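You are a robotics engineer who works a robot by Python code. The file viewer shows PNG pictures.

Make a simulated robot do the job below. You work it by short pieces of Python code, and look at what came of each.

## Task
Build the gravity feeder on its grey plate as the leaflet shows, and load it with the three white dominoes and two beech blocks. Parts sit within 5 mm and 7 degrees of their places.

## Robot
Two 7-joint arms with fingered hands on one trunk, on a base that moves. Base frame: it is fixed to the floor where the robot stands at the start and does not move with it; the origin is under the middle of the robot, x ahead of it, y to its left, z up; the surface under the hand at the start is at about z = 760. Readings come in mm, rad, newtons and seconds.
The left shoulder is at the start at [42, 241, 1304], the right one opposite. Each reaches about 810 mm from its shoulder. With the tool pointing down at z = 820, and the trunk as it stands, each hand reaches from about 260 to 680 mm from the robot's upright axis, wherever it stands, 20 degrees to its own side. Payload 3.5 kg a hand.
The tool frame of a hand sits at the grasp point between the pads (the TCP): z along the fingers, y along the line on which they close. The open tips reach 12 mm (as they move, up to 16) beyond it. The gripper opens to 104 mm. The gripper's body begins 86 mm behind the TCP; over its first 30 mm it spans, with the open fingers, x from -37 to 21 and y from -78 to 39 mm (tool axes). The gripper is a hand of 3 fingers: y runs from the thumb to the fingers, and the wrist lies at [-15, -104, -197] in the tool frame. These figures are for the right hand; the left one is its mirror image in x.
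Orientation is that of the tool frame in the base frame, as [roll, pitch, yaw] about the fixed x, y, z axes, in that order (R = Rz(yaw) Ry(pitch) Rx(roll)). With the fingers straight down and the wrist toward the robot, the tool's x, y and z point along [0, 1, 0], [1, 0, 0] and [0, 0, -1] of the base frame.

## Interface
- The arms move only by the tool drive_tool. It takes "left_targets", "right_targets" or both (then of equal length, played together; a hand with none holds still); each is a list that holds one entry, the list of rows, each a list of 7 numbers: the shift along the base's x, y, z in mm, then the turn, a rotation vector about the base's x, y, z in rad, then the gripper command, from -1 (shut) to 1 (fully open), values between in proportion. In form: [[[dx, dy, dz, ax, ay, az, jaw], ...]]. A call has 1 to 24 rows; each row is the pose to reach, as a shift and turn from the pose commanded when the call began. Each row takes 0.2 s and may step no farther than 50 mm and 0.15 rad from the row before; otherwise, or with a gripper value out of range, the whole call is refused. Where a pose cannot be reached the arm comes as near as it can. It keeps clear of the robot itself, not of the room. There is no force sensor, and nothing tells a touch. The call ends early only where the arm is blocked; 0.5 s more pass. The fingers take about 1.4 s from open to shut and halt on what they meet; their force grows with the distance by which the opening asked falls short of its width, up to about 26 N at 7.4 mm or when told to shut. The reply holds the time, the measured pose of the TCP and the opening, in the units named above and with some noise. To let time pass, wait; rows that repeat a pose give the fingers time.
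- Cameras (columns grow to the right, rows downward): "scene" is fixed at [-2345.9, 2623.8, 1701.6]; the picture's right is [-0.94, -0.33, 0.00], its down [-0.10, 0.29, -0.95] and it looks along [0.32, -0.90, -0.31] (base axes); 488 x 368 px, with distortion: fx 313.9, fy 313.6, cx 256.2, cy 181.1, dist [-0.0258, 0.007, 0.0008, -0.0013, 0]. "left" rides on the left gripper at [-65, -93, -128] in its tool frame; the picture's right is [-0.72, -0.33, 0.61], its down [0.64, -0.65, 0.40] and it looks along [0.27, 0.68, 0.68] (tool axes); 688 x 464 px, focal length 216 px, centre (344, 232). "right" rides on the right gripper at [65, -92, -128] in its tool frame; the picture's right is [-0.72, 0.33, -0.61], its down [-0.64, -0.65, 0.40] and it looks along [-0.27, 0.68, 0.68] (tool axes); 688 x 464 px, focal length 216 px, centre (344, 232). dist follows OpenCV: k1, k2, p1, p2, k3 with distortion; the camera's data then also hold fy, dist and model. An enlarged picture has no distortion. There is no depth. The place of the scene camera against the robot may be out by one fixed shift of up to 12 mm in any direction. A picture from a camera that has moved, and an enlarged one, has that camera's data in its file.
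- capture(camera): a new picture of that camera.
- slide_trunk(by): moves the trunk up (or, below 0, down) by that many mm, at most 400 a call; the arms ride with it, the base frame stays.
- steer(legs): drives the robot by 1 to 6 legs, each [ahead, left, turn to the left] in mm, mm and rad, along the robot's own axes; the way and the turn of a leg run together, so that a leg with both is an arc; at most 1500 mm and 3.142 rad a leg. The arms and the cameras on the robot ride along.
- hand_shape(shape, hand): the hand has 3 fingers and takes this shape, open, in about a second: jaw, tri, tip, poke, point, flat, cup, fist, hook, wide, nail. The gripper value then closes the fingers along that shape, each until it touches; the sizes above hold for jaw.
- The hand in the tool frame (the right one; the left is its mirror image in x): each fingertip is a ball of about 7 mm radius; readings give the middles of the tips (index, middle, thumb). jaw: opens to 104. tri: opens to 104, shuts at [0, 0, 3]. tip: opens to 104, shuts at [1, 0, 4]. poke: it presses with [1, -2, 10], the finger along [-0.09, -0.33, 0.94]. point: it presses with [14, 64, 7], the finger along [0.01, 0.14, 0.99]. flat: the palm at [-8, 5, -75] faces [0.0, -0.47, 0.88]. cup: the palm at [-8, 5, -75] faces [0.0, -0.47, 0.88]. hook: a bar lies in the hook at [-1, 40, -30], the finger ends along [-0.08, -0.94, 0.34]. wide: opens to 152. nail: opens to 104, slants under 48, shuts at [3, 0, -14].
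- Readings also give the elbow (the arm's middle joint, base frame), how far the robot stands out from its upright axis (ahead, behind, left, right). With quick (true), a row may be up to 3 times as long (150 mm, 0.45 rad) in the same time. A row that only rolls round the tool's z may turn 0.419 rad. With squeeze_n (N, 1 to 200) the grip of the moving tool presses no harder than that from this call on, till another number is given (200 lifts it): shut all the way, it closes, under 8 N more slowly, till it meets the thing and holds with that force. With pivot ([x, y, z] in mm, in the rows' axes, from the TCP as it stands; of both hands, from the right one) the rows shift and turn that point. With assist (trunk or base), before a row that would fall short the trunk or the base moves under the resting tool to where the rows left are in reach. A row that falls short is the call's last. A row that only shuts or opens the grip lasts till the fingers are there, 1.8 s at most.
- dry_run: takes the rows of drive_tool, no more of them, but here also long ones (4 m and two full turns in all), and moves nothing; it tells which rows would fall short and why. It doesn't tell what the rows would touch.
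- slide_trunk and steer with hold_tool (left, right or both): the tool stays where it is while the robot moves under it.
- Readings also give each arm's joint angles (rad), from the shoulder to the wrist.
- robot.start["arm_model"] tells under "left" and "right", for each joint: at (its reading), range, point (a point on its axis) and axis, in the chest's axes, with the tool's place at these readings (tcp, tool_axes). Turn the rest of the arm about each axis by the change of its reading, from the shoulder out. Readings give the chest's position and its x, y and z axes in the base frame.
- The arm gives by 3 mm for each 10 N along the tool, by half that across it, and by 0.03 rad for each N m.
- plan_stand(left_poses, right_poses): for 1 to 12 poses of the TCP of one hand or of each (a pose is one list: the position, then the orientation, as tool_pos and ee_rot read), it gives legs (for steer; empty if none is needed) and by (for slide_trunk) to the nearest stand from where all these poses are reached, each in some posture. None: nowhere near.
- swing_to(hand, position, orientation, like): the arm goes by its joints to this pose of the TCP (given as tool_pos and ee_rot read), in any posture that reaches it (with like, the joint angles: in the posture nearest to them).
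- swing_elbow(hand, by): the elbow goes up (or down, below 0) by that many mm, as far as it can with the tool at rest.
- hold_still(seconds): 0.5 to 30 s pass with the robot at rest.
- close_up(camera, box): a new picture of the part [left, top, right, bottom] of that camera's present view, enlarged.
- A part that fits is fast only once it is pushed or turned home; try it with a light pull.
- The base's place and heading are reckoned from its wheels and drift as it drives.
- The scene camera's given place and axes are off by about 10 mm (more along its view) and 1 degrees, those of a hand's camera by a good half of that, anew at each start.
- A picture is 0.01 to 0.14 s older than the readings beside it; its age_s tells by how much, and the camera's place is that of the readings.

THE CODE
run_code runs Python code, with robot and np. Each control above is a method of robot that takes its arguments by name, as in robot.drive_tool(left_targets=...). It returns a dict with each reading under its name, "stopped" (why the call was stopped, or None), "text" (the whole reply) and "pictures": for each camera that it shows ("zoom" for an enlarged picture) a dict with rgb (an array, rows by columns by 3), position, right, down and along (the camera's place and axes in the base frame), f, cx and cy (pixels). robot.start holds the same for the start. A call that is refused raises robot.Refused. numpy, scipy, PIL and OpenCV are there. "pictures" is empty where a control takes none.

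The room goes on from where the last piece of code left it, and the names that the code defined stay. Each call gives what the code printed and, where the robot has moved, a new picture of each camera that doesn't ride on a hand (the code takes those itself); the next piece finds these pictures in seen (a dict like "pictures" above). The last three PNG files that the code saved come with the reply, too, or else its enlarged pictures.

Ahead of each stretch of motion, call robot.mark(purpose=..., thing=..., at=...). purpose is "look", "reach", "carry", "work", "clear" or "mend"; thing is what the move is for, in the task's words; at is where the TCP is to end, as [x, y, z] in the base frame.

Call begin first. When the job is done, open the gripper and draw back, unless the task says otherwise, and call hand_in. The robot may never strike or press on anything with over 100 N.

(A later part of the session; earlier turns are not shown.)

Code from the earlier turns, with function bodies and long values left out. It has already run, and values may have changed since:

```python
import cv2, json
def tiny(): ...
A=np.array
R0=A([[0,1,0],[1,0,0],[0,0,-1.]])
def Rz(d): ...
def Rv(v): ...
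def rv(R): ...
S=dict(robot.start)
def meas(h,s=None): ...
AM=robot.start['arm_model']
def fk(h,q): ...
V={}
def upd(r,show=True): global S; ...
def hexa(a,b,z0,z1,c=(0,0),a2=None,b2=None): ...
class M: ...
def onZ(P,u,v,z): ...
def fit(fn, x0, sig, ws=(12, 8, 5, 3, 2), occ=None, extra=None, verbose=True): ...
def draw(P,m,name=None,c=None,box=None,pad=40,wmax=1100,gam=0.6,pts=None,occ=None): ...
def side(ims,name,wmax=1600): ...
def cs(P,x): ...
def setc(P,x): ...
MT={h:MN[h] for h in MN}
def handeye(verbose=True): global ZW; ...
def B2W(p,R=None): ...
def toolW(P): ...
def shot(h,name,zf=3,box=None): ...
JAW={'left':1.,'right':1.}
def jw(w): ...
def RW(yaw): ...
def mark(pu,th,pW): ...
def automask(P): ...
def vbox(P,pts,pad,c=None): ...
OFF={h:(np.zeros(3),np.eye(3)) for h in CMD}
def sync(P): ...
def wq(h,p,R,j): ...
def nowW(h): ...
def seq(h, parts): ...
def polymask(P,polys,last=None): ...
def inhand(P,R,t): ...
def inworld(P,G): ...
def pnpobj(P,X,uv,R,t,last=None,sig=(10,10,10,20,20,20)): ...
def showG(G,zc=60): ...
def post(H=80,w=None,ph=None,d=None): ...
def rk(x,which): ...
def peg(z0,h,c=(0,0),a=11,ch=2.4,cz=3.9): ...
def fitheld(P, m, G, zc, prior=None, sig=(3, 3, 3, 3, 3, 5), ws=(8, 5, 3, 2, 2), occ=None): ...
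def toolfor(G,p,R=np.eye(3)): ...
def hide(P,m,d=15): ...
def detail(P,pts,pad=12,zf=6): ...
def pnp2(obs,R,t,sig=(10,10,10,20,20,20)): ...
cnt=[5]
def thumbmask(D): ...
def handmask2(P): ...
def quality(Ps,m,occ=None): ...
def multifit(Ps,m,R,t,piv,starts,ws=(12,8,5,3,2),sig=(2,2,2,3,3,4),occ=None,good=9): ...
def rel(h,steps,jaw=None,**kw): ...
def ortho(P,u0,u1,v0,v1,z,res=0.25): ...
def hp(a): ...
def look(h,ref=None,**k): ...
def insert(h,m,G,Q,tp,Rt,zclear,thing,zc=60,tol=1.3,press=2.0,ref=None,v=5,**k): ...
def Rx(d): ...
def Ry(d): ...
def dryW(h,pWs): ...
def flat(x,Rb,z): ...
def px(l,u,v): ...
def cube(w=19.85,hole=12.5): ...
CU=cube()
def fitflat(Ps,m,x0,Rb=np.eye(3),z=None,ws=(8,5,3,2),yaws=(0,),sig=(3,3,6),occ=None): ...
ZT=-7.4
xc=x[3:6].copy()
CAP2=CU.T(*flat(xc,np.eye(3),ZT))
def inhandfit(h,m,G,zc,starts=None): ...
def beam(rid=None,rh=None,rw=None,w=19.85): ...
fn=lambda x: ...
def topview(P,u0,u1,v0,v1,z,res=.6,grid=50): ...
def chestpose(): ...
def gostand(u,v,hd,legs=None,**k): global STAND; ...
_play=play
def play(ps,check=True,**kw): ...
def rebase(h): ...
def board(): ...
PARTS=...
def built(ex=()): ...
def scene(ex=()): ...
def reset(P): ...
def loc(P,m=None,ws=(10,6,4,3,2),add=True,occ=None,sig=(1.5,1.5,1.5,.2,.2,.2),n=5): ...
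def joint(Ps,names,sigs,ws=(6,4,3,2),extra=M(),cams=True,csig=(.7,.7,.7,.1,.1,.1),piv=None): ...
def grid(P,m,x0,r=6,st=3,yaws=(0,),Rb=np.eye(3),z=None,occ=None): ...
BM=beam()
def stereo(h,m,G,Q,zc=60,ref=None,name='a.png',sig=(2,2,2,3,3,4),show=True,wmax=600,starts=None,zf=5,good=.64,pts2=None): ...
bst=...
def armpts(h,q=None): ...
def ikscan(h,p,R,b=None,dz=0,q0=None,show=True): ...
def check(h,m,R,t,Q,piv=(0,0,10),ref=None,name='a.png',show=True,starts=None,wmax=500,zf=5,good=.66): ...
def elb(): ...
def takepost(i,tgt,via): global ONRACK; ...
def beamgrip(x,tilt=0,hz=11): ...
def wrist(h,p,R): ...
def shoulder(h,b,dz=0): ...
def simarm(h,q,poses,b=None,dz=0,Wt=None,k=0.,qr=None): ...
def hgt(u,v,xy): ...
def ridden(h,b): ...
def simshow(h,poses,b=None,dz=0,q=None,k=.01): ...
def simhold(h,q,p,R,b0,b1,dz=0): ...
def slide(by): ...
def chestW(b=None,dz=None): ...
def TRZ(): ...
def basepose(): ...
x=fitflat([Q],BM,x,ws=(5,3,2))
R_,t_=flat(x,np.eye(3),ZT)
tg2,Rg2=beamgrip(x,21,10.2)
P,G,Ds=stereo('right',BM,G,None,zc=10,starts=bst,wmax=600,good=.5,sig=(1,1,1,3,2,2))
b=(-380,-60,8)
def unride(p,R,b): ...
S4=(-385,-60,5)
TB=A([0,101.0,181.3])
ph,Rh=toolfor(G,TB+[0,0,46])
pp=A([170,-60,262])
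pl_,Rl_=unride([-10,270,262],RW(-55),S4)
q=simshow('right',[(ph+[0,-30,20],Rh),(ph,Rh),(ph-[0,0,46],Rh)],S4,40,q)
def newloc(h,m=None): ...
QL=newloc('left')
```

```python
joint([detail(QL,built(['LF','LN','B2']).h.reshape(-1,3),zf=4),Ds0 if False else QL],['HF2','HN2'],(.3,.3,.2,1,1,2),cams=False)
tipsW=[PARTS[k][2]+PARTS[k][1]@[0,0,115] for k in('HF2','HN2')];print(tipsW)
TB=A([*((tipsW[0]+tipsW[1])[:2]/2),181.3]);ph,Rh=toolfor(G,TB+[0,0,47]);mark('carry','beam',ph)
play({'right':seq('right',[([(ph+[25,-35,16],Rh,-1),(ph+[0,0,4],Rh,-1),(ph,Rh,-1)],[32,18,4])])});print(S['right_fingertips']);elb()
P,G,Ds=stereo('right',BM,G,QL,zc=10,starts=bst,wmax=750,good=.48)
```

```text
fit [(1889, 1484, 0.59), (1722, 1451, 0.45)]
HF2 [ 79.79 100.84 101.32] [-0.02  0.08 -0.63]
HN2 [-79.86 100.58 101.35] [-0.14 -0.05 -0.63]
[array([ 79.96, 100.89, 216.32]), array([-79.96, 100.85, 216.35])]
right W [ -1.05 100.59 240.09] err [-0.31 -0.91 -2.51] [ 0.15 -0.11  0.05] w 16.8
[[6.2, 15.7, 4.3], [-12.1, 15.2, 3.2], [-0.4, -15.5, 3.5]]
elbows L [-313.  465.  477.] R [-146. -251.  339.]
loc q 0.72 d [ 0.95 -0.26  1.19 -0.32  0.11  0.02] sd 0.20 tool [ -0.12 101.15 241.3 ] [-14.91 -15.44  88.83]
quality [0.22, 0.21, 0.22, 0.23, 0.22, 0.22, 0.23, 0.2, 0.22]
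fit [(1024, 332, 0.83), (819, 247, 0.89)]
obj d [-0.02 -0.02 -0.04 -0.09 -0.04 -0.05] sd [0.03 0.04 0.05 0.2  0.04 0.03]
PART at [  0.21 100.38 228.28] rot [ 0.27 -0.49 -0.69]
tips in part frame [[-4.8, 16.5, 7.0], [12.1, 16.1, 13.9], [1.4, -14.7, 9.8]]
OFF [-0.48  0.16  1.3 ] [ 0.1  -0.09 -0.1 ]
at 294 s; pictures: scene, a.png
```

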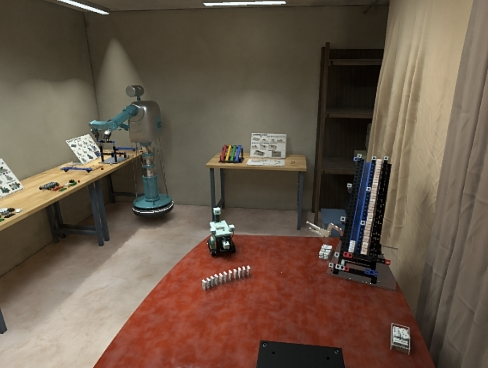

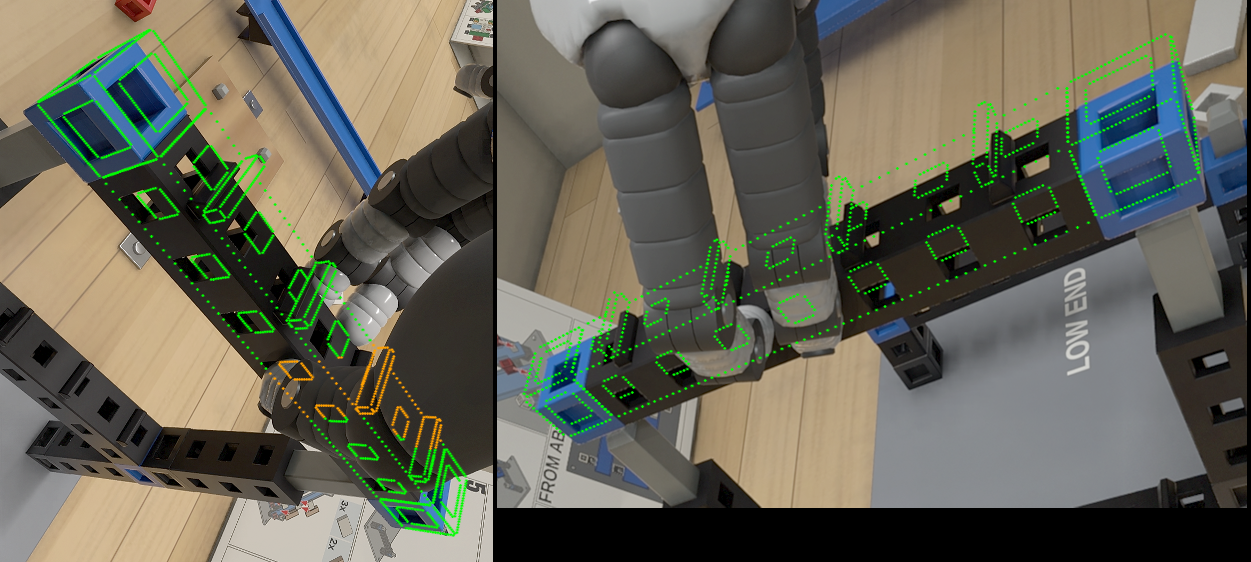

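```python
R_,t_=multifit(Ds,BM,*inworld(P,G),(0,0,10),[[a,0,z,r,p_,0] for z in(-3,-4.5,-6) for a in(0,-2) for r in(0,) for p_ in(0,1)],occ=built(),good=.5);G=inhand(P,R_,t_)
print(t_,np.degrees(rv(R_)),((A(S['right_fingertips'])-G[1])@G[0]).round(1).tolist())
side([draw(D,BM.T(R_,t_),box=[0,0,9999,9999],wmax=650,occ=built()) for D in Ds],'a.png')
```

```text
quality [0.28, 0.28, 0.3, 0.24, 0.43, 0.33, 0.42, 0.3, 0.43, 0.43, 0.41, 0.43]
fit [(1016, 533, 0.93), (806, 422, 0.79)]
obj d [ 0.01 -0.01 -0.01 -0.07  0.    0.  ] sd [0.02 0.03 0.03 0.15 0.03 0.02]
[  0.3   99.97 222.44] [-2.36 -0.87 -0.89] [[-4.8, 16.3, 13.6], [12.2, 15.7, 20.4], [1.5, -14.9, 15.0]]
at 294 s; pictures: a.png
```

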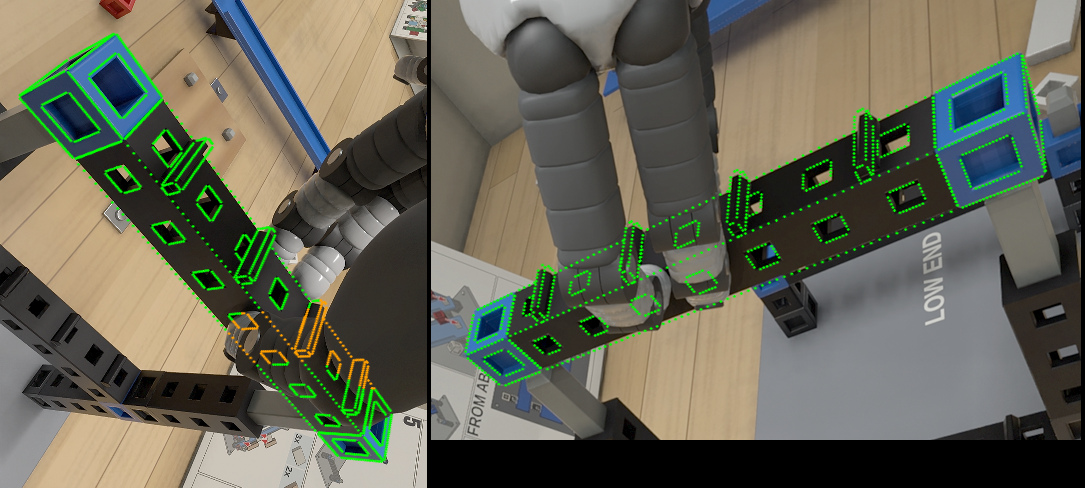

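```python
ph,Rh=toolfor(G,TB);mark('work','beam',ph)
play({'right':seq('right',[([(ph+[0,0,41],Rh,-1)],5),([(ph+[0,0,39],Rh,-1),(ph+[0,0,33],Rh,-1)],3.5),([(ph-[0,0,3],Rh,-1)],7)])});print(S['right_fingertips'])
P,T_,Ds=check('right',BM,np.eye(3),TB,QL,wmax=650,good=.45)
```

```text
right W [ -0.26 101.85 198.49] err [ 0.24  0.38 -0.  ] [ 0.41 -0.14 -0.01] w 16.6
[[5.6, 14.0, 4.1], [-10.9, 14.7, 4.3], [-0.4, -15.5, 3.5]]
loc q 0.44 d [ 0.05  0.57  0.47 -0.3   0.16 -0.15] sd 0.22 tool [  0.09 102.25 199.5 ] [-12.13 -17.03  89.07]
quality [0.39, 0.36, 0.37, 0.38, 0.37, 0.38, 0.36]
fit [(959, 473, 0.65), (702, 323, 1.06)]
obj d [-0.    0.03 -0.02  0.03  0.02  0.03] sd [0.02 0.03 0.04 0.16 0.04 0.03]
PART at [ -0.15 101.47 181.91] rot [1.17 0.25 0.32]
at 297 s; pictures: scene, a.png
```

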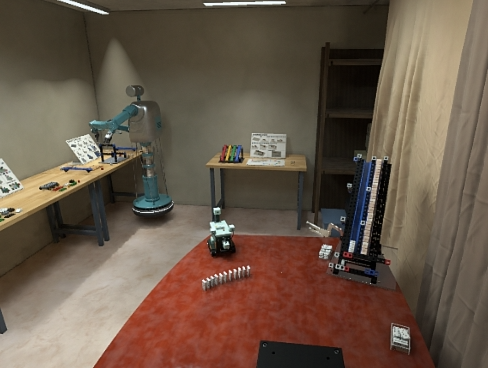

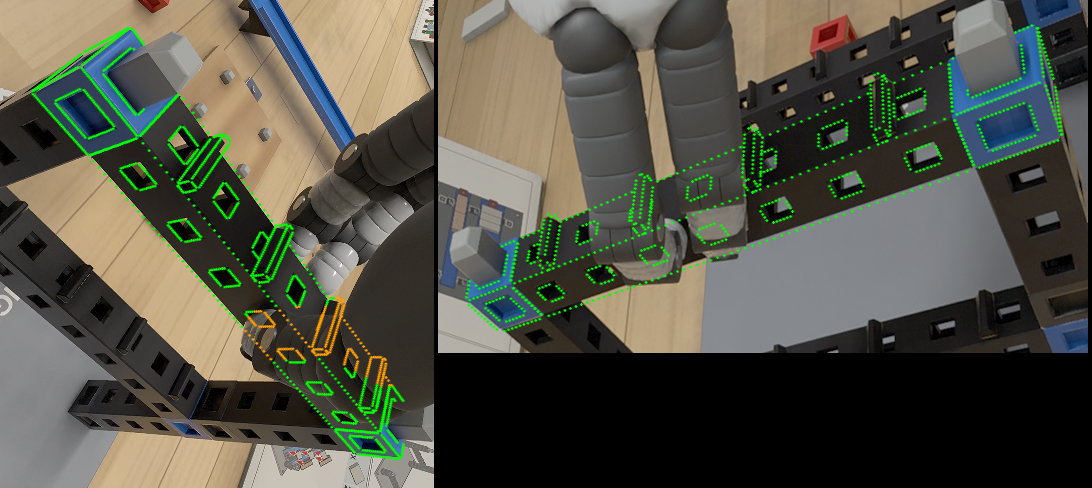

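```python
PARTS['B3']=(BM,np.eye(3),A([-.1,100.9,181.4]))
def findflat(Ps,m,c,yaws,r=6,st=2,Rb=np.eye(3),occ=None):
    x=grid(Ps,m,[c[0],c[1],0],r=r,st=st,yaws=yaws,Rb=Rb,occ=occ);return fitflat(Ps,m,x,Rb,ws=(5,4,3,2),yaws=(0,4,-4),occ=occ)
for k in('R5','R6'): V[k].pop('G',None)
XC={}
XC['C4']=findflat([V['R6']],CU,(-70,-190),range(0,90,10));XC['C4']=fitflat([V['R6'],V['R45']],CU,XC['C4'],ws=(4,3,2))
XC['R2']=findflat([V['R6']],CU,(35,-186),range(0,90,10));XC['R2']=fitflat([V['R6'],V['R45']],CU,XC['R2'],ws=(4,3,2))
c=onZ(V['L1'],1042/.7,813/.7,ZT+20);print(c);XC['C1']=findflat([QL],CU,c,range(0,90,10));XC['C1']=fitflat([QL,V['L1']],CU,XC['C1'],ws=(4,3,2))
c=onZ(V['L0'],1013*1.5,875*1.5,ZT+20);print(c);XC['R1']=findflat([V['L46']],CU,c,range(0,90,10));XC['R1']=fitflat([V['L46'],V['L0']],CU,XC['R1'],ws=(4,3,2))
XC['C2']=xc
c=onZ(V['L0'],648*1.5,523*1.5,ZT+20);print(c);XC['C3']=findflat([V['L4']],CU,c,range(0,90,10),r=8)
ims=[draw(Pp,CU.T(*flat(XC[k],np.eye(3),ZT)),pad=15,wmax=260) for k,Pp in(('C4',V['R6']),('R2',V['R6']),('C1',QL),('R1',V['L46']),('C3',V['L4']),('C3',V['L0']))]
side(ims,'a.png')
```

```text
flat [ -69.29 -194.99   42.58] q 0.65
flat [ -69.3  -195.05   42.08] q 0.55
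flat [  33.92 -187.39   -6.22] q 0.71
flat [  34.02 -187.58   -6.37] q 0.71
[-75.48 192.13  12.6 ]
flat [-76.11 193.25  38.44] q 0.61
flat [-75.92 192.72  38.73] q 0.59
[-80.94 369.92  12.6 ]
flat [-80.48 372.15  20.53] q 0.8
flat [-80.59 372.14  20.72] q 0.78
[337.87 433.6   12.6 ]
flat [329.48 428.22  31.27] q 0.49
at 297 s; pictures: a.png
```

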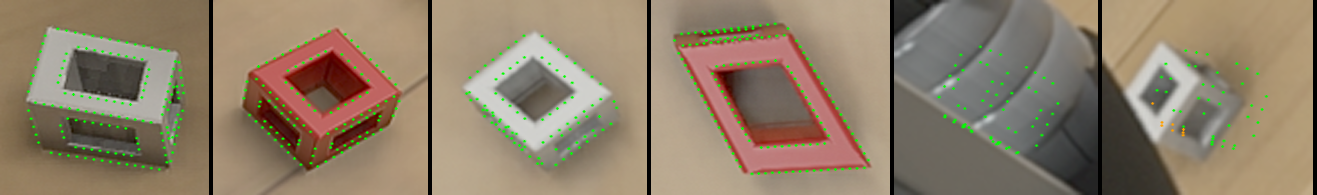

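```python
OFF['right']=(A([-.5,.2,.5]),np.eye(3));p,R=nowW('right')
mark('clear','beam',p+[-10,-60,55])
play({'right':seq('right',[('jaw',jw(42)),([(p+[-8,-3,42],R,jw(45)),([-10,10,262],Ry(-12)@RW(80),jw(70))],[22,40])])})
def cubegrip(x,yaw,hz=13.):
    Rg=RW(yaw);return A([x[0],x[1],ZT+hz]),Rg
tg,Rg=cubegrip(XC['C4'],XC['C4'][2]);mark('reach','white cap',tg)
upd(robot.hand_shape(shape='tip',hand='right'));JAW['right']=1.
simshow('right',[([-50,-150,150],RW(55)),(tg+[0,0,40],Rg),(tg,Rg),(tg+[0,0,90],RW(60)),([-80,-100,100],RW(90)),([-80,-100,75],RW(90))])
play({'right':seq('right',[([([-50,-150,160],RW(55),jw(55)),(tg+[0,0,45],Rg,jw(38)),(tg+[0,0,30],Rg,jw(36)),(tg+[0,0,27],Rg,jw(36))],[45,40,15,4])])});elb();print(S['right_fingertips'])
Q=look('right');XC['C4']=fitflat([Q],CU,XC['C4'],ws=(8,5,3,2))
pt,Rt=toolW(Q);draw(Q,CU.T(*flat(XC['C4'],np.eye(3),ZT)),'a.png',pad=150,wmax=600,pts=pt+A(S['right_fingertips'])@Rt.T);
```

```text
right W [ -9.62   7.86 261.09] err [ 1.33 -2.21 -1.41] [ 0.38 -0.09  0.13] w 70.5
elbow v min -518 z min 275 end [-198. -449.  302.] err 0.0 margin [1.03 0.66 1.51 0.22 1.91 0.6  2.46] q [ 0.43  0.65 -1.06  1.94  0.95 -0.97 -0.54]
right W [ -71.12 -194.45   32.69] err [-1.4   0.   -0.41] [0.09 0.07 0.28] w 32.5
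elbows L [-318.  466.  475.] R [-340. -448.  315.]
[[1.1, 24.1, 4.0], [-9.9, -3.8, -47.4], [0.1, -25.1, 3.6]]
loc q 0.64 d [ 1.73 -2.97 -0.32  0.12  0.02  0.03] sd 0.16 tool [ -69.64 -196.19   33.09] [ 0.25 -0.04 42.4 ]
OFF [-0.41  1.38  0.01] [-0.23 -0.1  -0.33]
flat [ -70.81 -194.92   37.58] q 0.5
at 303 s; pictures: scene, a.png
```

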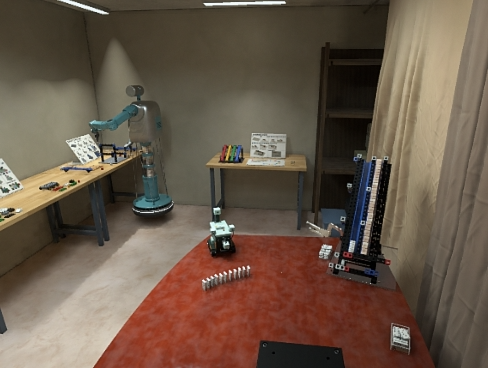

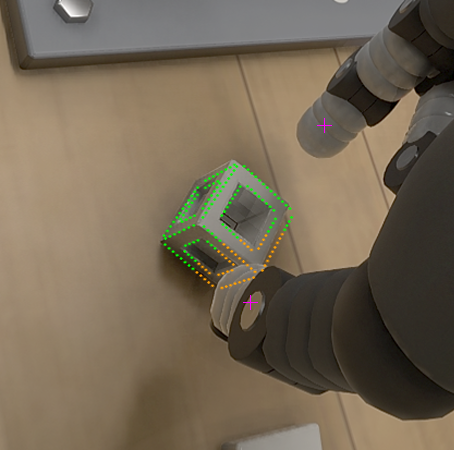

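```python
D=detail(Q,CU.T(*flat(XC['C4'],np.eye(3),ZT)).h.reshape(-1,3),zf=4);handmask2(D)
XC['C4']=findflat([D],CU,(-69.3,-195),(38,40,42,44),r=3,st=.75)
tg,Rg=cubegrip(XC['C4'],XC['C4'][2])
print(S['right_joint angles'])
simshow('right',[(tg,Rg),(tg+[0,0,90],RW(60)),([-80,-100,100],RW(90)),([-80,-100,75],RW(90))])
simshow('right',[(tg,Rg),(tg+[0,5,35],RW(44)),([-76,-140,100],RW(60)),([-80,-100,100],RW(90)),([-80,-100,75],RW(90))])
draw(D,CU.T(*flat(XC['C4'],np.eye(3),ZT)),'a.png',wmax=400);
```

```text
flat [ -71.38 -193.85   42.46] q 0.62
[-0.147, 0.585, -0.593, 1.852, 0.356, -0.71, 0.009]
elbow v min -510 z min 279 end [-208. -444.  295.] err 0.0 margin [0.98 1.   1.57 0.33 1.92 0.94 2.43] q [ 0.38  0.63 -0.99  1.94  0.94 -1.01 -0.58]
elbow v min -468 z min 279 end [-210. -443.  293.] err 0.0 margin [0.98 1.   1.59 0.32 1.92 0.93 2.42] q [ 0.37  0.62 -0.98  1.94  0.93 -1.02 -0.58]
at 303 s; pictures: a.png
```

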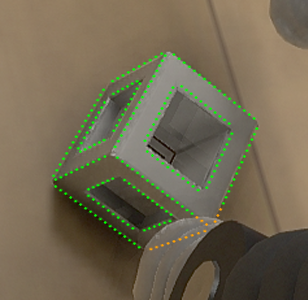

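```python
def play(ps,check=True,**kw):
    if 'right' in ps and len(ps['right'])>2:
        o=simarm('right',S['right_joint angles'],[B2W(p,R) for p,R,j in ps['right']],k=.01);vm=min(a[1][1] for a in o)
        if vm<-488: raise RuntimeError('elbow would come to %.0f'%vm)
    r=_play(ps,check,**kw)
    if r is None or r.get('stopped'): raise RuntimeError('move refused or stopped')
    return r
def pinchcube(h,x,yaw,thing,to,force=6,Rg=None,hz=13):
    tg,Rg_=cubegrip(x,yaw,hz);Rg=Rg_ if Rg is None else Rg;tg=A([x[0],x[1],ZT+hz-3.5])-Rg[:,2]*3.5
    play({h:seq(h,[([(tg+[0,0,4],Rg,jw(34)),(tg,Rg,jw(31))],[12,4]),('jaw',-1)])},squeeze_n=force);print(S[h+'_fingertips'])
    assert S[h+'_gripper_width']>10
    mark('carry',thing,to);Rc=Rz(yaw)
    return tg,Rg,(Rg.T@Rc,Rg.T@(A([x[0],x[1],ZT])-tg))
TC=A([-80,-99.8,61.2])
tg,Rg,G=pinchcube('right',XC['C4'],XC['C4'][2],'white cap',TC+[0,0,13])
ph,Rh=toolfor(G,TC+[0,0,26],Rz(90))
play({'right':seq('right',[([(tg+[0,0,10],Rg,-1),(tg+[0,5,35],RW(44),-1),([-76,-145,104],RW(62),-1),(ph+[0,-3,6],Rh,-1),(ph,Rh,-1)],[8,20,28,20,5])])});elb();print(S['right_fingertips'])
cst=[[0,0,z,a,b,0] for z in(0,-1.5,-3) for a,b in((0,0),)]+[[a,b,-1.5,0,0,0] for a,b in((1.5,0),(-1.5,0),(0,1.5),(0,-1.5))]+[[0,0,-1.5,a,b,c] for a,b,c in((5,0,0),(-5,0,0),(0,5,0),(0,-5,0),(0,0,5),(0,0,-5))]
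P,G,Ds=stereo('right',CU,G,QL,zc=10,starts=cst,sig=(1.2,1.2,2,4,4,4),good=.62,zf=6,wmax=450)
```

```text
right W [ -69.9  -192.16    2.99] err [ 1.49  0.59 -2.62] [-0.03 -0.21  0.22] w 15.2
[[0.6, 13.4, 4.4], [-9.3, -2.4, -48.9], [0.6, -17.1, 3.2]]
right W [-79.37 -97.19  97.89] err [ 0.46  1.3  -2.32] [ 0.12 -0.1  -0.04] w 12.9
elbows L [-318.  466.  475.] R [-221. -434.  327.]
[[0.5, 13.5, 4.7], [-9.1, -1.9, -58.3], [0.4, -16.0, 3.0]]
loc q 0.66 d [ 0.77 -2.29  0.34  0.12  0.17 -0.04] sd 0.21 tool [-78.76 -99.44  99.57] [-0.08 -0.08 89.59]
quality [0.44, 0.44, 0.24, 0.45, 0.23, 0.26, 0.44, 0.34, 0.45, 0.44, 0.3, 0.44, 0.28]
fit [(194, 123, 0.56), (131, 61, 0.84)]
obj d [ 0.   -0.01  0.02 -0.03 -0.06 -0.09] sd [0.06 0.11 0.14 0.41 0.25 0.29]
PART at [ -78.   -101.07   86.62] rot [-4.23  2.04 89.89]
tips in part frame [[14.5, 1.0, 9.3], [-5.3, -10.0, 70.8], [-15.0, 1.0, 9.0]]
OFF [-1.54  0.76  0.64] [-0.25 -0.    0.08]
at 308 s; pictures: scene, a.png
```

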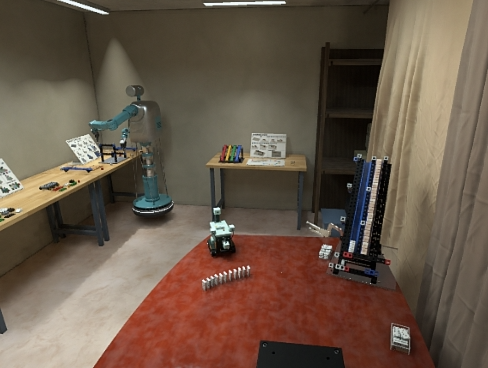

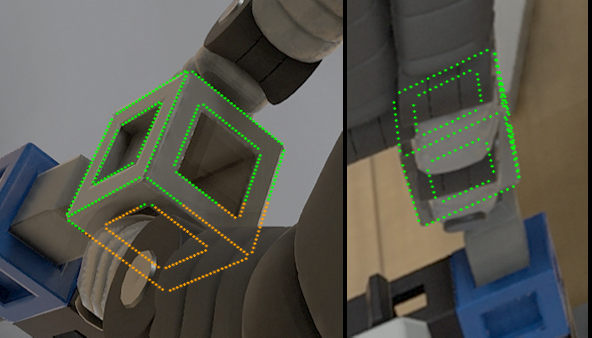

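```python
P,G,ok=insert('right',CU,G,None,TC,Rz(90),19.5,'white cap',zc=10,press=2,starts=cst,sig=(.8,.8,1,4,4,4),good=.6,zf=6,wmax=400,v=6)
if ok: P,T_,Ds=check('right',CU,Rz(90),TC,None,wmax=400,good=.55,name='b.png',zf=6)
```

```text
right W [-81.38 -96.54  94.99] err [0.08 1.51 0.6 ] [ 0.08 -0.03 -0.09] w 12.9
loc q 0.53 d [ 0.75 -0.3  -0.84 -0.07  0.16 -0.19] sd 0.22 tool [-80.47 -97.5   94.49] [ 4.15 -1.89 89.48]
quality [0.56, 0.56, 0.41, 0.56, 0.28, 0.58, 0.46, 0.53, 0.56, 0.56, 0.35, 0.55, 0.55]
fit [(193, 129, 0.55)]
obj d [ 0.17  0.3  -0.34  0.18 -0.09  0.01] sd [0.18 0.34 0.38 0.5  0.25 0.32]
PART at [-79.09 -96.21  79.19] rot [ 0.58 -0.38 90.6 ]
tips in part frame [[12.6, 1.8, 11.4], [-6.5, -8.9, 73.2], [-16.9, 2.2, 11.4]]
OFF [-1.18 -0.77 -0.1 ] [-0.08 -0.1   0.22]
NOT ALIGNED [0.91 3.59 0.  ]
at 309 s; pictures: scene, a.png
```

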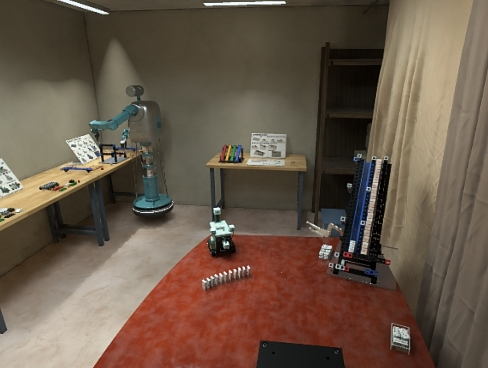

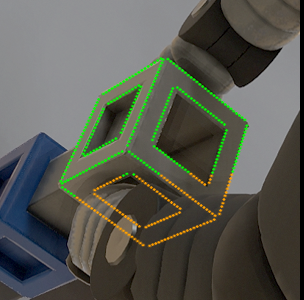

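```python
def half(P):
    H={k:P[k] for k in('cam','S')};h,w=P['rgb'].shape[:2];H['rgb']=cv2.resize(P['rgb'][:h//2*2,:w//2*2],(w//2,h//2),interpolation=cv2.INTER_AREA)
    H.update(f=P['f']/2,cx=P['cx']/2,cy=P['cy']/2,R=P['R'],t=P['t'])
    if 'mask' in P: H['mask']=P['mask'][:h//2*2:2,:w//2*2:2]
    return H
def loc(P,m=None,ws=None,add=True,occ=None,sig=(1.5,1.5,1.2,.15,.15,.15),n=6):
    if 'mask' not in P: automask(P)
    m=m or scene();rs=np.random.RandomState(0);R_,t_=P['R'],P['t'];H=half(P);res=[]
    p,R=nowW(P['cam']);st=[np.zeros(6),np.r_[p+R@MT[P['cam']][1]-t_,0,0,0]]
    if np.linalg.norm(st[1])>6: st=st[:1]
    st+=[rs.randn(6)*A(sig)*[1.2,1.2,1.2,.5,.5,.5] for i in range(max(n,5))]
    for x0 in st:
        x,sd=fit(lambda x:[(H,m,cs(H,x))],x0,A(sig)*3,ws=(7,4,2.5,2) if ws is None else [max(2,w/2) for w in ws],occ=occ,verbose=False,extra=lambda x:x/A(sig))
        H['R'],H['t']=cs(H,x);q=quality([H],m,occ);H['R'],H['t']=R_,t_;res.append((q,x))
    res.sort(key=lambda e:-e[0]);x,sd=fit(lambda x:[(P,m,cs(P,x))],res[0][1],A(sig)*3,ws=(3,2),occ=occ,verbose=False,extra=lambda x:x/A(sig));setc(P,x)
    if add: P.update(sp=float(sd[:3].max()*1.5),sr=float(sd[3:].max()*1.5))
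    p,R=toolW(P);print('loc q',[round(r[0],2) for r in res[:4]],'d',x,'tool',p,np.degrees(rv(R@R0.T)))
def pinchfit(P,Ds,m,G,piv,starts,sig=(1.2,1.2,2,4,4,4),occ=None,good=.62,sy=.35):
    # the part's point piv lies midway between thumb and index along the pinch line
    h=P['cam'];T=A(S[h+'_fingertips']);pt,Rt=toolW(P);mid=pt+Rt@((T[0]+T[2])/2);ny=Rt[:,1];piv=A(piv,float);R,t=inworld(P,G);best=None;qs=[]
    def Tn(x): Rn=Rv(np.radians(x[3:6]))@R;return Rn,t+R@piv+x[:3]-Rn@piv
    ex=lambda x:A([(t+R@piv+x[:3]-mid)@ny/sy*3])
    for s in starts:
        x,sd=fit(lambda x:[(D,m.T(*Tn(x)),None) for D in Ds],s,sig,ws=(12,8,5,3,2),occ=occ,extra=ex,verbose=False);q=quality(Ds,m.T(*Tn(x)),occ);qs.append(round(q,2))
        if best is None or q>best[0]: best=(q,x)
        if q>good: break
    print('quality',qs);return Tn(best[1])
def stereo(h,m,G,Q,zc=60,ref=None,name='a.png',sig=(2,2,2,3,3,4),show=True,wmax=600,starts=None,zf=5,good=.64,sy=.35,P=None):
    if P is None: cnt[0]+=1;P=shot(h,h[0].upper()+str(cnt[0]))
    else: reset(P)
    held=m.T(*inworld(P,G));automask(P);hide(P,held,60);loc(P,ref);held=m.T(*inworld(P,G));pts=held.h.reshape(-1,3)
    D1=detail(P,pts,zf=zf);handmask2(D1);Ds=[D1]
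    if Q is not None: Ds.append(detail(Q,np.vstack([pts,pts-[0,0,20]]),pad=6,zf=zf))
    occ=built();R,t=pinchfit(P,Ds,m,G,(0,0,zc) if np.isscalar(zc) else zc,starts,sig=sig,occ=occ,good=good,sy=sy);G=inhand(P,R,t)
    print('PART at',t,'tilt',np.degrees(np.cross([0,0,1],R[:,2]))[:2],'yaw %.1f'%np.degrees(np.arctan2(R[1,0],R[0,0])));print('tips in part frame',((A(S[h+'_fingertips'])-G[1])@G[0]).round(1).tolist())
    if show: side([draw(D,m.T(R,t)+occ,box=[0,0,9999,9999],wmax=wmax) for D in Ds],name)
    else: tiny()
    sync(P);return P,G,Ds
P,G,Ds=stereo('right',CU,G,None,zc=10,starts=cst,sig=(1.2,1.2,2,4,4,4),zf=6,wmax=600,P=P)
```

```text
loc q [0.76, 0.76, 0.7, 0.65] d [ 0.97 -2.45 -0.82 -0.04  0.15 -0.07] tool [-80.44 -99.44  94.56] [ 4.17 -1.91 89.6 ]
quality [0.55, 0.55, 0.45, 0.55, 0.31, 0.55, 0.53, 0.53, 0.54, 0.55, 0.37, 0.55, 0.55]
PART at [ -80.1  -100.49   81.86] tilt [-0.13 -0.05] yaw 89.8
tips in part frame [[14.8, 0.9, 9.0], [-5.0, -10.3, 70.5], [-14.7, 0.9, 8.6]]
OFF [-1.63  1.12 -0.17] [-0.11 -0.11  0.1 ]
at 309 s; pictures: a.png
```

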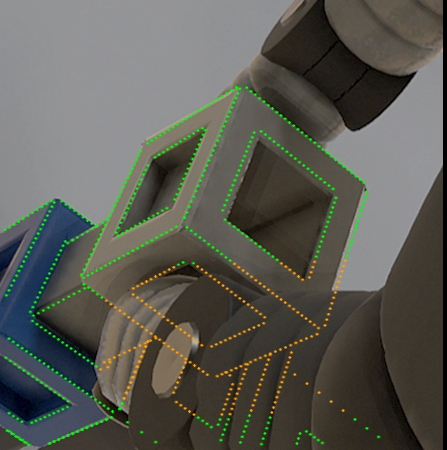

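```python
def push(h,G,tp,Rt,thing,z0=17,press=2,v=6):
    ax=Rt[:,2];ph,Rh=toolfor(G,tp,Rt);mark('work',thing,ph)
    play({h:seq(h,[([(ph+ax*z0,Rh,-1)],4),([(ph-ax*press,Rh,-1)],v)])})
push('right',G,TC,Rz(90),'white cap',press=2.5)
P,G,Ds=stereo('right',CU,G,None,zc=10,starts=[[0,0,z,0,0,0] for z in(0,1.5,3)],sig=(1.2,1.2,2,4,4,4),zf=6,wmax=500)
```

```text
right W [-80.12 -97.33  72.69] err [1.52 0.35 1.46] [ 0.07 -0.08  0.16] w 12.2
loc q [0.76, 0.76, 0.76, 0.76] d [ 0.03 -2.18  0.22 -0.03  0.03  0.07] tool [-80.98 -99.28  73.03] [ 4.26 -2.01 90.11]
quality [0.56, 0.56, 0.56]
PART at [ -81.11 -100.32   62.  ] tilt [-0.09 -1.08] yaw 88.8
tips in part frame [[14.8, 0.7, 7.3], [-4.7, -12.1, 68.6], [-14.5, 0.1, 7.3]]
OFF [-1.1   1.75 -1.8 ] [-0.11 -0.04 -0.21]
at 311 s; pictures: scene, a.png
```

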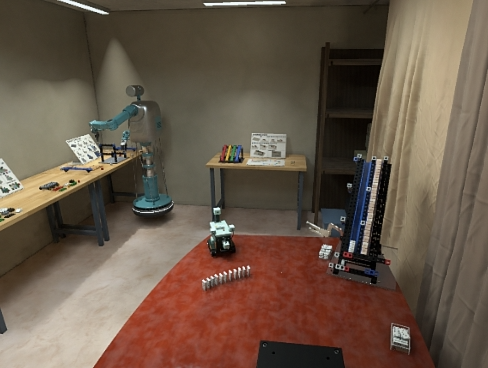

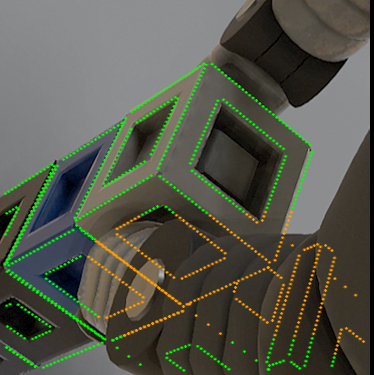

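```python
PARTS['C4']=(CU,np.eye(3),A([-80.4,-100,61.3]))
OFF['right']=(A([-1.4,1.3,0]),np.eye(3));p,R=nowW('right')
mark('clear','white cap',[40,-165,260])
play({'right':seq('right',[('jaw',jw(36)),([(p+[0,0,35],R,jw(36)),([40,-165,260],RW(80),jw(36))],[20,42])])});elb()
yw=XC['C1'][2]-90;tg,Rg=cubegrip(XC['C1'],yw);mark('reach','white cap',tg)
play({'left':seq('left',[([(tg+[10,25,120],Rg,jw(36)),(tg+[0,0,31],Rg,jw(36)),(tg+[0,0,27],Rg,jw(36))],[42,32,4])])});elb()
def seecube(h,k,ref=None,name='a.png',add=True):
    P=look(h,ref,add=add);D=detail(P,CU.T(*flat(XC[k],np.eye(3),ZT)).h.reshape(-1,3),zf=4,pad=18);handmask2(D)
    XC[k]=findflat([D],CU,XC[k],XC[k][2]+A([-3,0,3]),r=3.75,st=.75);draw(D,CU.T(*flat(XC[k],np.eye(3),ZT)),name,wmax=350);return P
P=seecube('left','C1');Q=look('right')
```

```text
right W [  37.26 -164.07  259.69] err [-1.47 -0.98 -0.31] [-0.09  0.05  0.18] w 36.1
elbows L [-316.  467.  475.] R [-153. -464.  393.]
left W [-75.83 194.79  32.99] err [1.17 2.26 0.94] [-0.2  -0.18 -0.09] w 37.0
elbows L [-337.  407.  370.] R [-153. -464.  393.]
loc q [0.71, 0.71, 0.71, 0.71] d [ 0.25 -0.93  0.49  0.06 -0.06  0.  ] tool [-75.89 193.53  33.7 ] [ -0.05   0.12 -51.24]
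OFF [-1.37 -1.01 -1.64] [0.23 0.17 0.07]
flat [-76.66 193.7   39.05] q 0.64
loc q [0.8, 0.8, 0.8, 0.8] d [ 1.24 -1.69  1.5  -0.05  0.14  0.11] tool [  39.04 -165.11  261.41] [ 0.01  0.18 80.24]
OFF [-0.49  1.62 -1.41] [ 0.12 -0.11 -0.24]
at 316 s; pictures: scene, a.png
```

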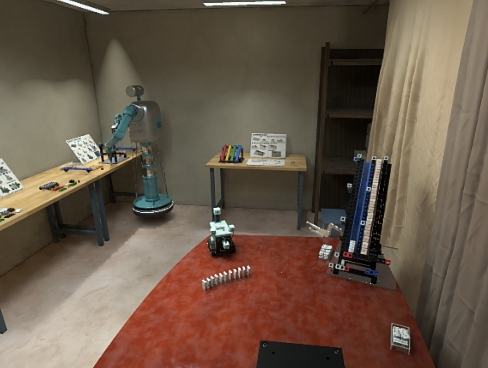

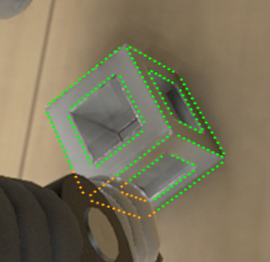

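```python
joint([Q],['HF2','HN2','B3'],(.4,.4,.2,.6,.6,1),cams=False)
TC=PARTS['HN2'][2]+PARTS['HN2'][1]@[0,0,100];TC[2]=201.4;print(TC)
yw=XC['C1'][2]-90
tg,Rg,G=pinchcube('left',XC['C1'],yw,'white cap',TC+[0,0,13])
ph,Rh=toolfor(G,TC+[0,0,26],Rz(-90))
play({'left':seq('left',[([(tg+[0,0,10],Rg,-1),(tg+[0,3,40],Rg,-1),([-76,195,215],RW(-80),-1),([-77,160,250],RW(-87),-1),(ph+[0,8,6],Rh,-1),(ph,Rh,-1)],[8,22,32,28,22,5])])});elb();print(S['left_fingertips'])
P,G,Ds=stereo('left',CU,G,None,zc=10,starts=cst,sig=(1.2,1.2,2,4,4,4),zf=6,wmax=500,good=.58)
```

```text
fit [(1841, 1601, 0.51)]
HF2 [ 79.99 100.83 101.35] [-0.23  0.17 -0.67]
HN2 [-79.87 100.47 101.32] [-0.07 -0.22 -0.42]
B3 [  0.14 100.54 181.26] [ 0.2  -0.23 -0.22]
[-80.26 100.58 201.4 ]
left W [-77.93 195.46   4.99] err [-0.25  2.46  1.03] [-0.22 -0.06 -0.39] w 16.1
[[-0.1, 14.7, 4.7], [9.2, -3.0, -53.3], [0.2, -16.5, 3.7]]
left W [-81.93 102.55 238.99] err [-0.68  2.56  0.23] [0.04 0.07 0.16] w 15.5
elbows L [-255.  413.  411.] R [-153. -464.  393.]
[[-0.1, 14.7, 4.7], [9.3, -2.5, -57.6], [0.2, -16.5, 3.7]]
loc q [0.79, 0.79, 0.79, 0.79] d [ 0.65 -0.62  0.79 -0.02 -0.1  -0.03] tool [-81.02 100.77 239.73] [  0.02   0.13 -89.82]
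quality [0.52, 0.28, 0.23, 0.5, 0.27, 0.55, 0.26, 0.31, 0.28, 0.33, 0.39, 0.25, 0.45]
PART at [-80.16 101.39 226.27] tilt [-1.69 -0.  ] yaw -90.6
tips in part frame [[15.6, -0.7, 8.3], [0.2, 8.5, 71.1], [-15.6, -0.9, 10.2]]
OFF [-0.59 -1.02 -0.97] [ 0.16  0.07 -0.11]
at 322 s; pictures: scene, a.png
```

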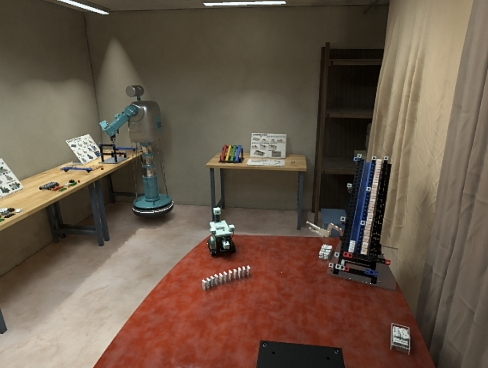

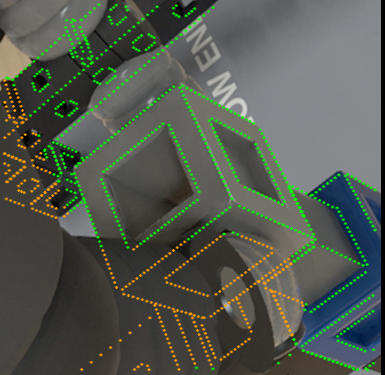

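```python
push('left',G,TC,Rz(-90),'white cap',z0=18,press=2)
P,G,Ds=stereo('left',CU,G,None,zc=10,starts=[[0,0,z,0,0,0] for z in(0,1.5,3)],sig=(1.2,1.2,2,4,4,4),zf=6,wmax=500)
```

```text
left W [-81.43 101.1  213.19] err [-0.06  2.46  1.33] [-0.14 -0.26 -0.25] w 15.5
loc q [0.78, 0.78, 0.77, 0.77] d [ 0.24 -1.09  1.03 -0.11  0.01 -0.04] tool [-80.97  98.92 214.39] [  1.44   1.32 -89.54]
quality [0.55, 0.49, 0.31]
PART at [-80.12 100.16 200.86] tilt [1.28 0.37] yaw -90.2
tips in part frame [[15.6, -0.8, 8.7], [-1.2, 7.9, 71.2], [-15.6, -0.9, 10.0]]
OFF [-0.86 -0.43 -2.54] [0.14 0.23 0.26]
at 324 s; pictures: scene, a.png
```

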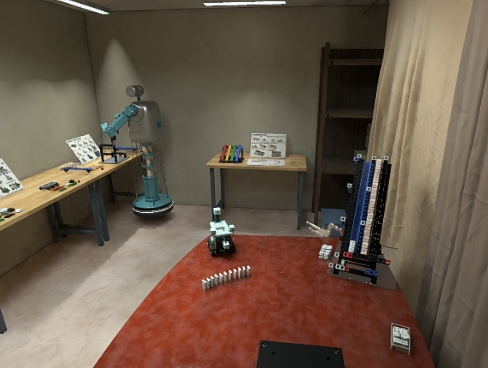

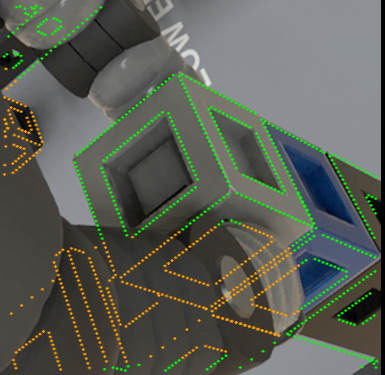

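```python
PARTS['C1']=(CU,np.eye(3),A([-80.2,100.4,201.4]))
from scipy.spatial import cKDTree
def cloud(m,st=6):
    o=[]
    for h in m.h:
        e=[h[1]-h[0],h[3]-h[0],h[4]-h[0]];g_=[np.linspace(0,1,max(2,int(np.linalg.norm(a)/st)+1)) for a in e]
        a,b,c=np.meshgrid(*g_);o.append(h[0]+a.reshape(-1,1)*e[0]+b.reshape(-1,1)*e[1]+c.reshape(-1,1)*e[2])
    return np.vstack(o)
LEAF=A([[240+s*.5-(v/420)*12,v,ZT+s*.866] for v in np.arange(-200,226,12) for s in np.arange(0,310,12)])
def spheres(h,q,c,Rc):
    t,R,pts=fk(h,q);pts=[c+Rc@p for p in pts];t=c+Rc@t;R=Rc@R;sx=1 if h=='left' else -1;o=[]
    for a in np.linspace(0,1,6): o.append(('upper',pts[1]+(pts[3]-pts[1])*a,58))
    for a in np.linspace(0,1,7)[1:]: o.append(('fore',pts[3]+(pts[5]-pts[3])*a,48))
    for nm,X,r in(('wrist',(15,-70,-160),42),('wrist',(12,-45,-125),36),('palm',(8,-15,-100),28),('palm',(6,25,-80),24),('knuckle',(5,42,-62),18),('thumb',(0,-45,-70),22),('thumb',(0,-50,-50),17),('cam',(-68,-100,-136),24),('cam',(-30,-85,-150),12)):
        o.append((nm,t+R@(A(X)*[sx,1,1]),r))
    return o
def clear(h,poses,b=None,dz=None,q=None,extra=None,ex=()):
    c,Rc=chestW(b,dz);o=simarm(h,q if q is not None else S[h+'_joint angles'],poses,b,dz,k=.01)
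    pc=cloud(built(ex)+(extra or M()));T1=cKDTree(pc);T2=cKDTree(LEAF);best={}
    for qq,e,err in o:
        for nm,X,r in spheres(h,qq,c,Rc):
            for on,d in(('build',T1.query(X)[0]),('leaflet',T2.query(X)[0]),('wall',X[1]+565),('back',472-X[0]),('bench',X[2]-ZT if X[0]>-160-r else 999)):
                if on not in best or d-r<best[on][0]: best[on]=(round(float(d-r)),nm)
    Qs=A([a[0] for a in o]);rg=A(AM[h]['range']);clear.best=best
    print(h,{k:v for k,v in best.items() if v[0]<45},'err %.1f'%max(a[2] for a in o),'margin %.2f'%np.minimum(Qs-rg[:,0],rg[:,1]-Qs).min());return Qs[-1]
def simarm_(h,q,poses,b=None,dz=None,**k): return _sim(h,q,poses,b,dz,**k)
_sim=simarm
def simarm(h,q,poses,b=None,dz=None,**k): return _sim(h,q,poses,b,dz,**k)
im=[topview(V[k],180,470,230,560,ZT+12,.6) for k in('L2','L34') if k in V];side(im,'a.png')
S3=(-372,190,-30);print(ridden('left',S3)[0],ridden('right',S3)[0])
```

```text
[-32.85 146.99 214.39] [ -84.85 -138.33  261.41]
at 324 s; pictures: a.png
```

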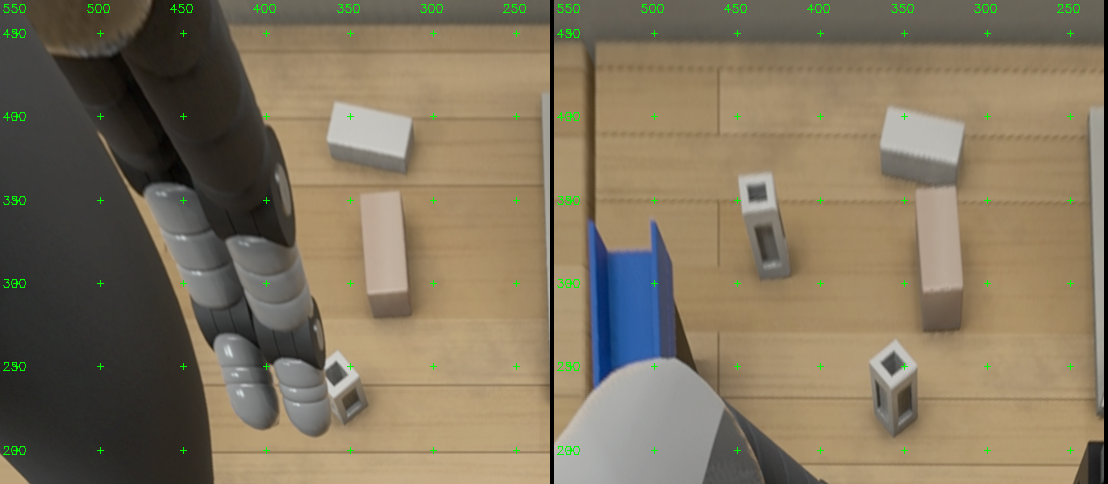

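```python
OFF['left']=(A([-.6,-.8,-1.]),np.eye(3));p,R=nowW('left')
pl_,Rl_=unride([200,350,230],RW(-49),S3);print(pl_)
mark('clear','white cap',pl_)
play({'left':seq('left',[('jaw',jw(36)),([(p+[0,0,32],R,jw(36)),([-55,200,250],RW(-65),jw(36)),(pl_,Rl_,jw(36))],[20,42,45])])});elb()
assert B2W(meas('left')[0])[1]>350
mark('reach','white cap',[237,357,6])
gostand(*S3);slide(-60);elb()
P=newloc('left');Q=look('right');handeye()
side([draw(P,scene()+CAP2,box=[300,0,2064,1392],wmax=800),draw(Q,scene(),box=[0,0,1764,1392],wmax=800)],'a.png')
```

```text
[ -5.48 398.47 230.  ]
left W [ -3.81 399.29 228.59] err [ 2.05  1.95 -0.41] [-0.06 -0.2  -0.2 ] w 34.8
elbows L [-355.  486.  531.] R [-153. -464.  393.]
stand [-372.93  195.88  -28.99] err [array([4.46, 1.21, 0.19]), array([ 0.59,  0.36, -0.81])] [462.0, 240.0, 600.0, 500.0]
None [14.9, -39.9, 1284.1] [0.956, -0.2843, -0.0727] [-379.0, 375.0] [462.0, 240.0, 602.0, 507.0]
left [ -0.7  -0.8 -58.8] [-0.07 -0.09  0.  ]
right [  0.4   0.4 -59.3] [ 0.1  -0.06 -0.  ]
elbows L [-41. 635. 482.] R [-401. -277.  331.]
loc q [0.78, 0.78, 0.77, 0.77] d [ 2.41 -7.94 -0.16  0.08 -0.01 -0.63] tool [201.99 356.95 170.  ] [ -0.12  -0.21 -48.88]
stand [-374.21  196.03  -29.62]
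OFF [-0.1  -0.    0.36] [-0.05 -0.04  0.  ]
loc q [0.77, 0.77, 0.77, 0.77] d [ 0.19  0.44  0.72 -0.06 -0.06 -0.01] tool [ -81.63 -130.05  202.11] [-0.09  0.09 45.78]
OFF [-0.25 -0.36 -0.81] [0.05 0.07 0.01]
L [ 2.89  2.82 -0.61  0.25 -0.12 -0.2 ] [0.23 0.27 0.4  0.03 0.03 0.03]
R [-2.15  7.12  1.31 -0.04 -0.35 -0.22] [0.36 0.32 0.44 0.03 0.03 0.04]
z,tilt [768.58   0.01  -0.04] stand [ 392.83 -137.31   13.06]
at 332 s; pictures: scene, a.png
```

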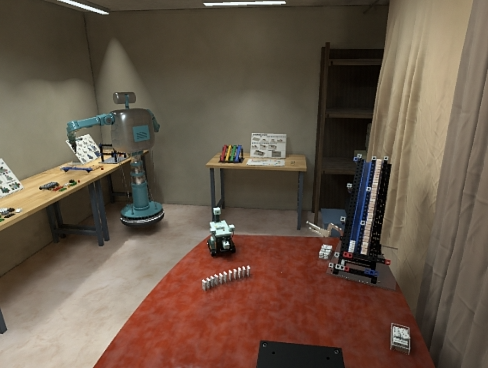

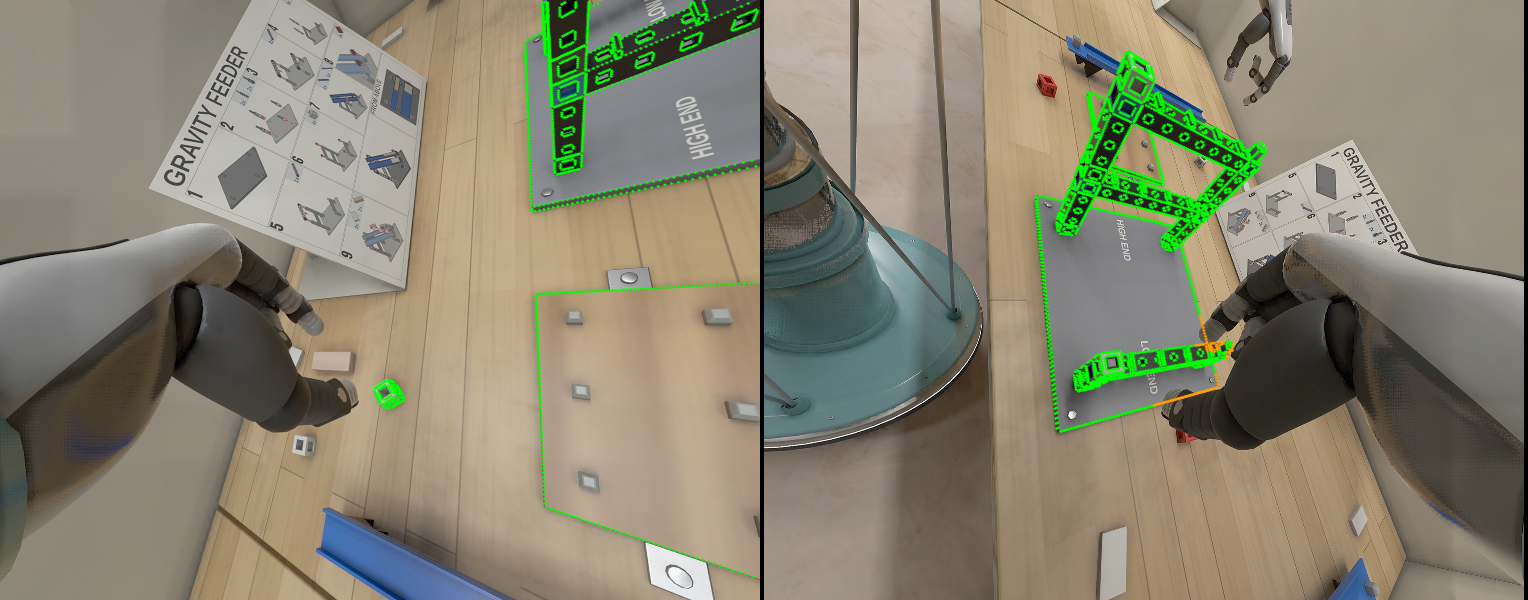

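```python
PS3=P
DOM=M([hexa(48,24,0,7.5)]);BEE=M([hexa(60,24,0,15)])
D=detail(P,hexa(220,200,-8,20,(320,390)),zf=5,pad=2);automask(D);D['mask'][:]=False
XC['C3']=findflat([D],CU,(338,435),range(-8,12,4),r=6,st=1.5)
yw=XC['C2'][2]-90;tg,Rg=cubegrip(XC['C2'],yw)
TC=A([79.9,-99.7,61.2]);ph=TC+[0,0,39]
route=[(tg+[0,0,40],Rg),([190,280,200],RW(-55)),([150,130,262],RW(-70)),([100,-40,215],RW(-88)),(ph+[0,0,25],RW(-90)),(ph-[0,0,26],RW(-90))]
q=clear('left',[(tg+[0,0,27],Rg),(tg,Rg)]+route);print(dryW('left',[(tg+[0,0,27],Rg),(tg,Rg)]+route))
play({'left':seq('left',[([(tg+[0,0,31],Rg,jw(36)),(tg+[0,0,27],Rg,jw(36))],[36,4])])})
P=seecube('left','C2',name='b.png');draw(D,CU.T(*flat(XC['C3'],np.eye(3),ZT)),'a.png',box=[0,0,9999,9999],wmax=700);
```

```text
flat [341.01 435.     7.82] q 0.44
left {'build': (22, 'fore')} err 0.0 margin 0.44
every row is in reach
left W [236.96 357.41  31.62] err [-0.48  0.05 -1.34] [ 0.11  0.31 -0.25] w 34.8
loc q [0.73, 0.73, 0.69, 0.53] d [-0.21 -0.31  0.23  0.05  0.05  0.09] tool [236.64 356.86  31.73] [ -0.02   0.33 -49.46]
OFF [0.67 0.56 1.23] [-0.09 -0.35  0.17]
flat [238.34 355.99  39.25] q 0.58
at 334 s; pictures: scene, b.png, a.png
```

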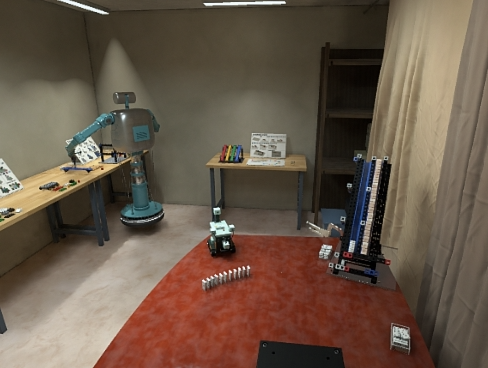

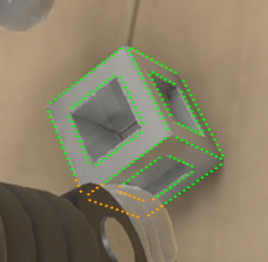

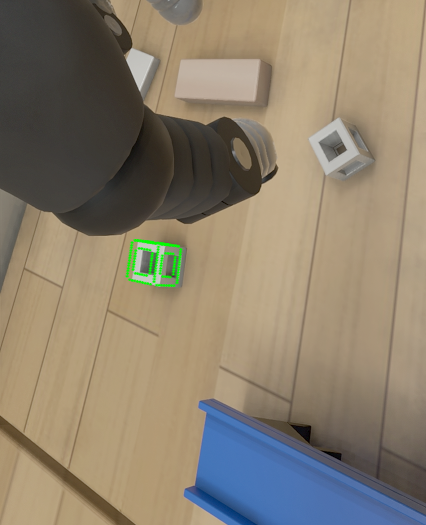

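```python
yw=XC['C2'][2]-90
tg,Rg,G=pinchcube('left',XC['C2'],yw,'white cap',TC+[0,0,13])
ph,Rh=toolfor(G,TC+[0,0,26],Rz(-90))
play({'left':seq('left',[([(tg+[0,0,10],Rg,-1),(tg+[0,0,40],Rg,-1),([190,280,200],RW(-55),-1),([150,130,262],RW(-70),-1),([100,-40,215],RW(-88),-1),(ph+[0,5,60],Rh,-1)],[8,22,36,36,36,30])])});elb();print(S['left_fingertips'],S['left_joint angles'])
assert S['left_gripper_width']>10
q=clear('left',[(ph,Rh),(ph-[0,0,28],Rh)]);tiny()
```

```text
left W [238.48 356.44   5.72] err [-0.64 -0.09 -1.11] [-0.01  0.03  0.01] w 19.5
[[0.3, 14.5, 4.4], [8.5, -2.9, -50.7], [-0.9, -16.0, 1.3]]
left W [ 78.51 -96.02 159.12] err [-1.73 -2.16 -2.31] [-0.06  0.08  0.12] w 18.6
elbows L [ 15. 276. 338.] R [-405. -279.  331.]
[[0.3, 14.5, 4.4], [8.1, -1.9, -59.1], [-0.9, -15.7, 2.6]] [0.969, 0.15, -0.986, 1.248, 0.93, -1.075, -0.241]
left {'build': (21, 'fore')} err 0.0 margin 0.45
at 341 s; pictures: scene, t.png
```

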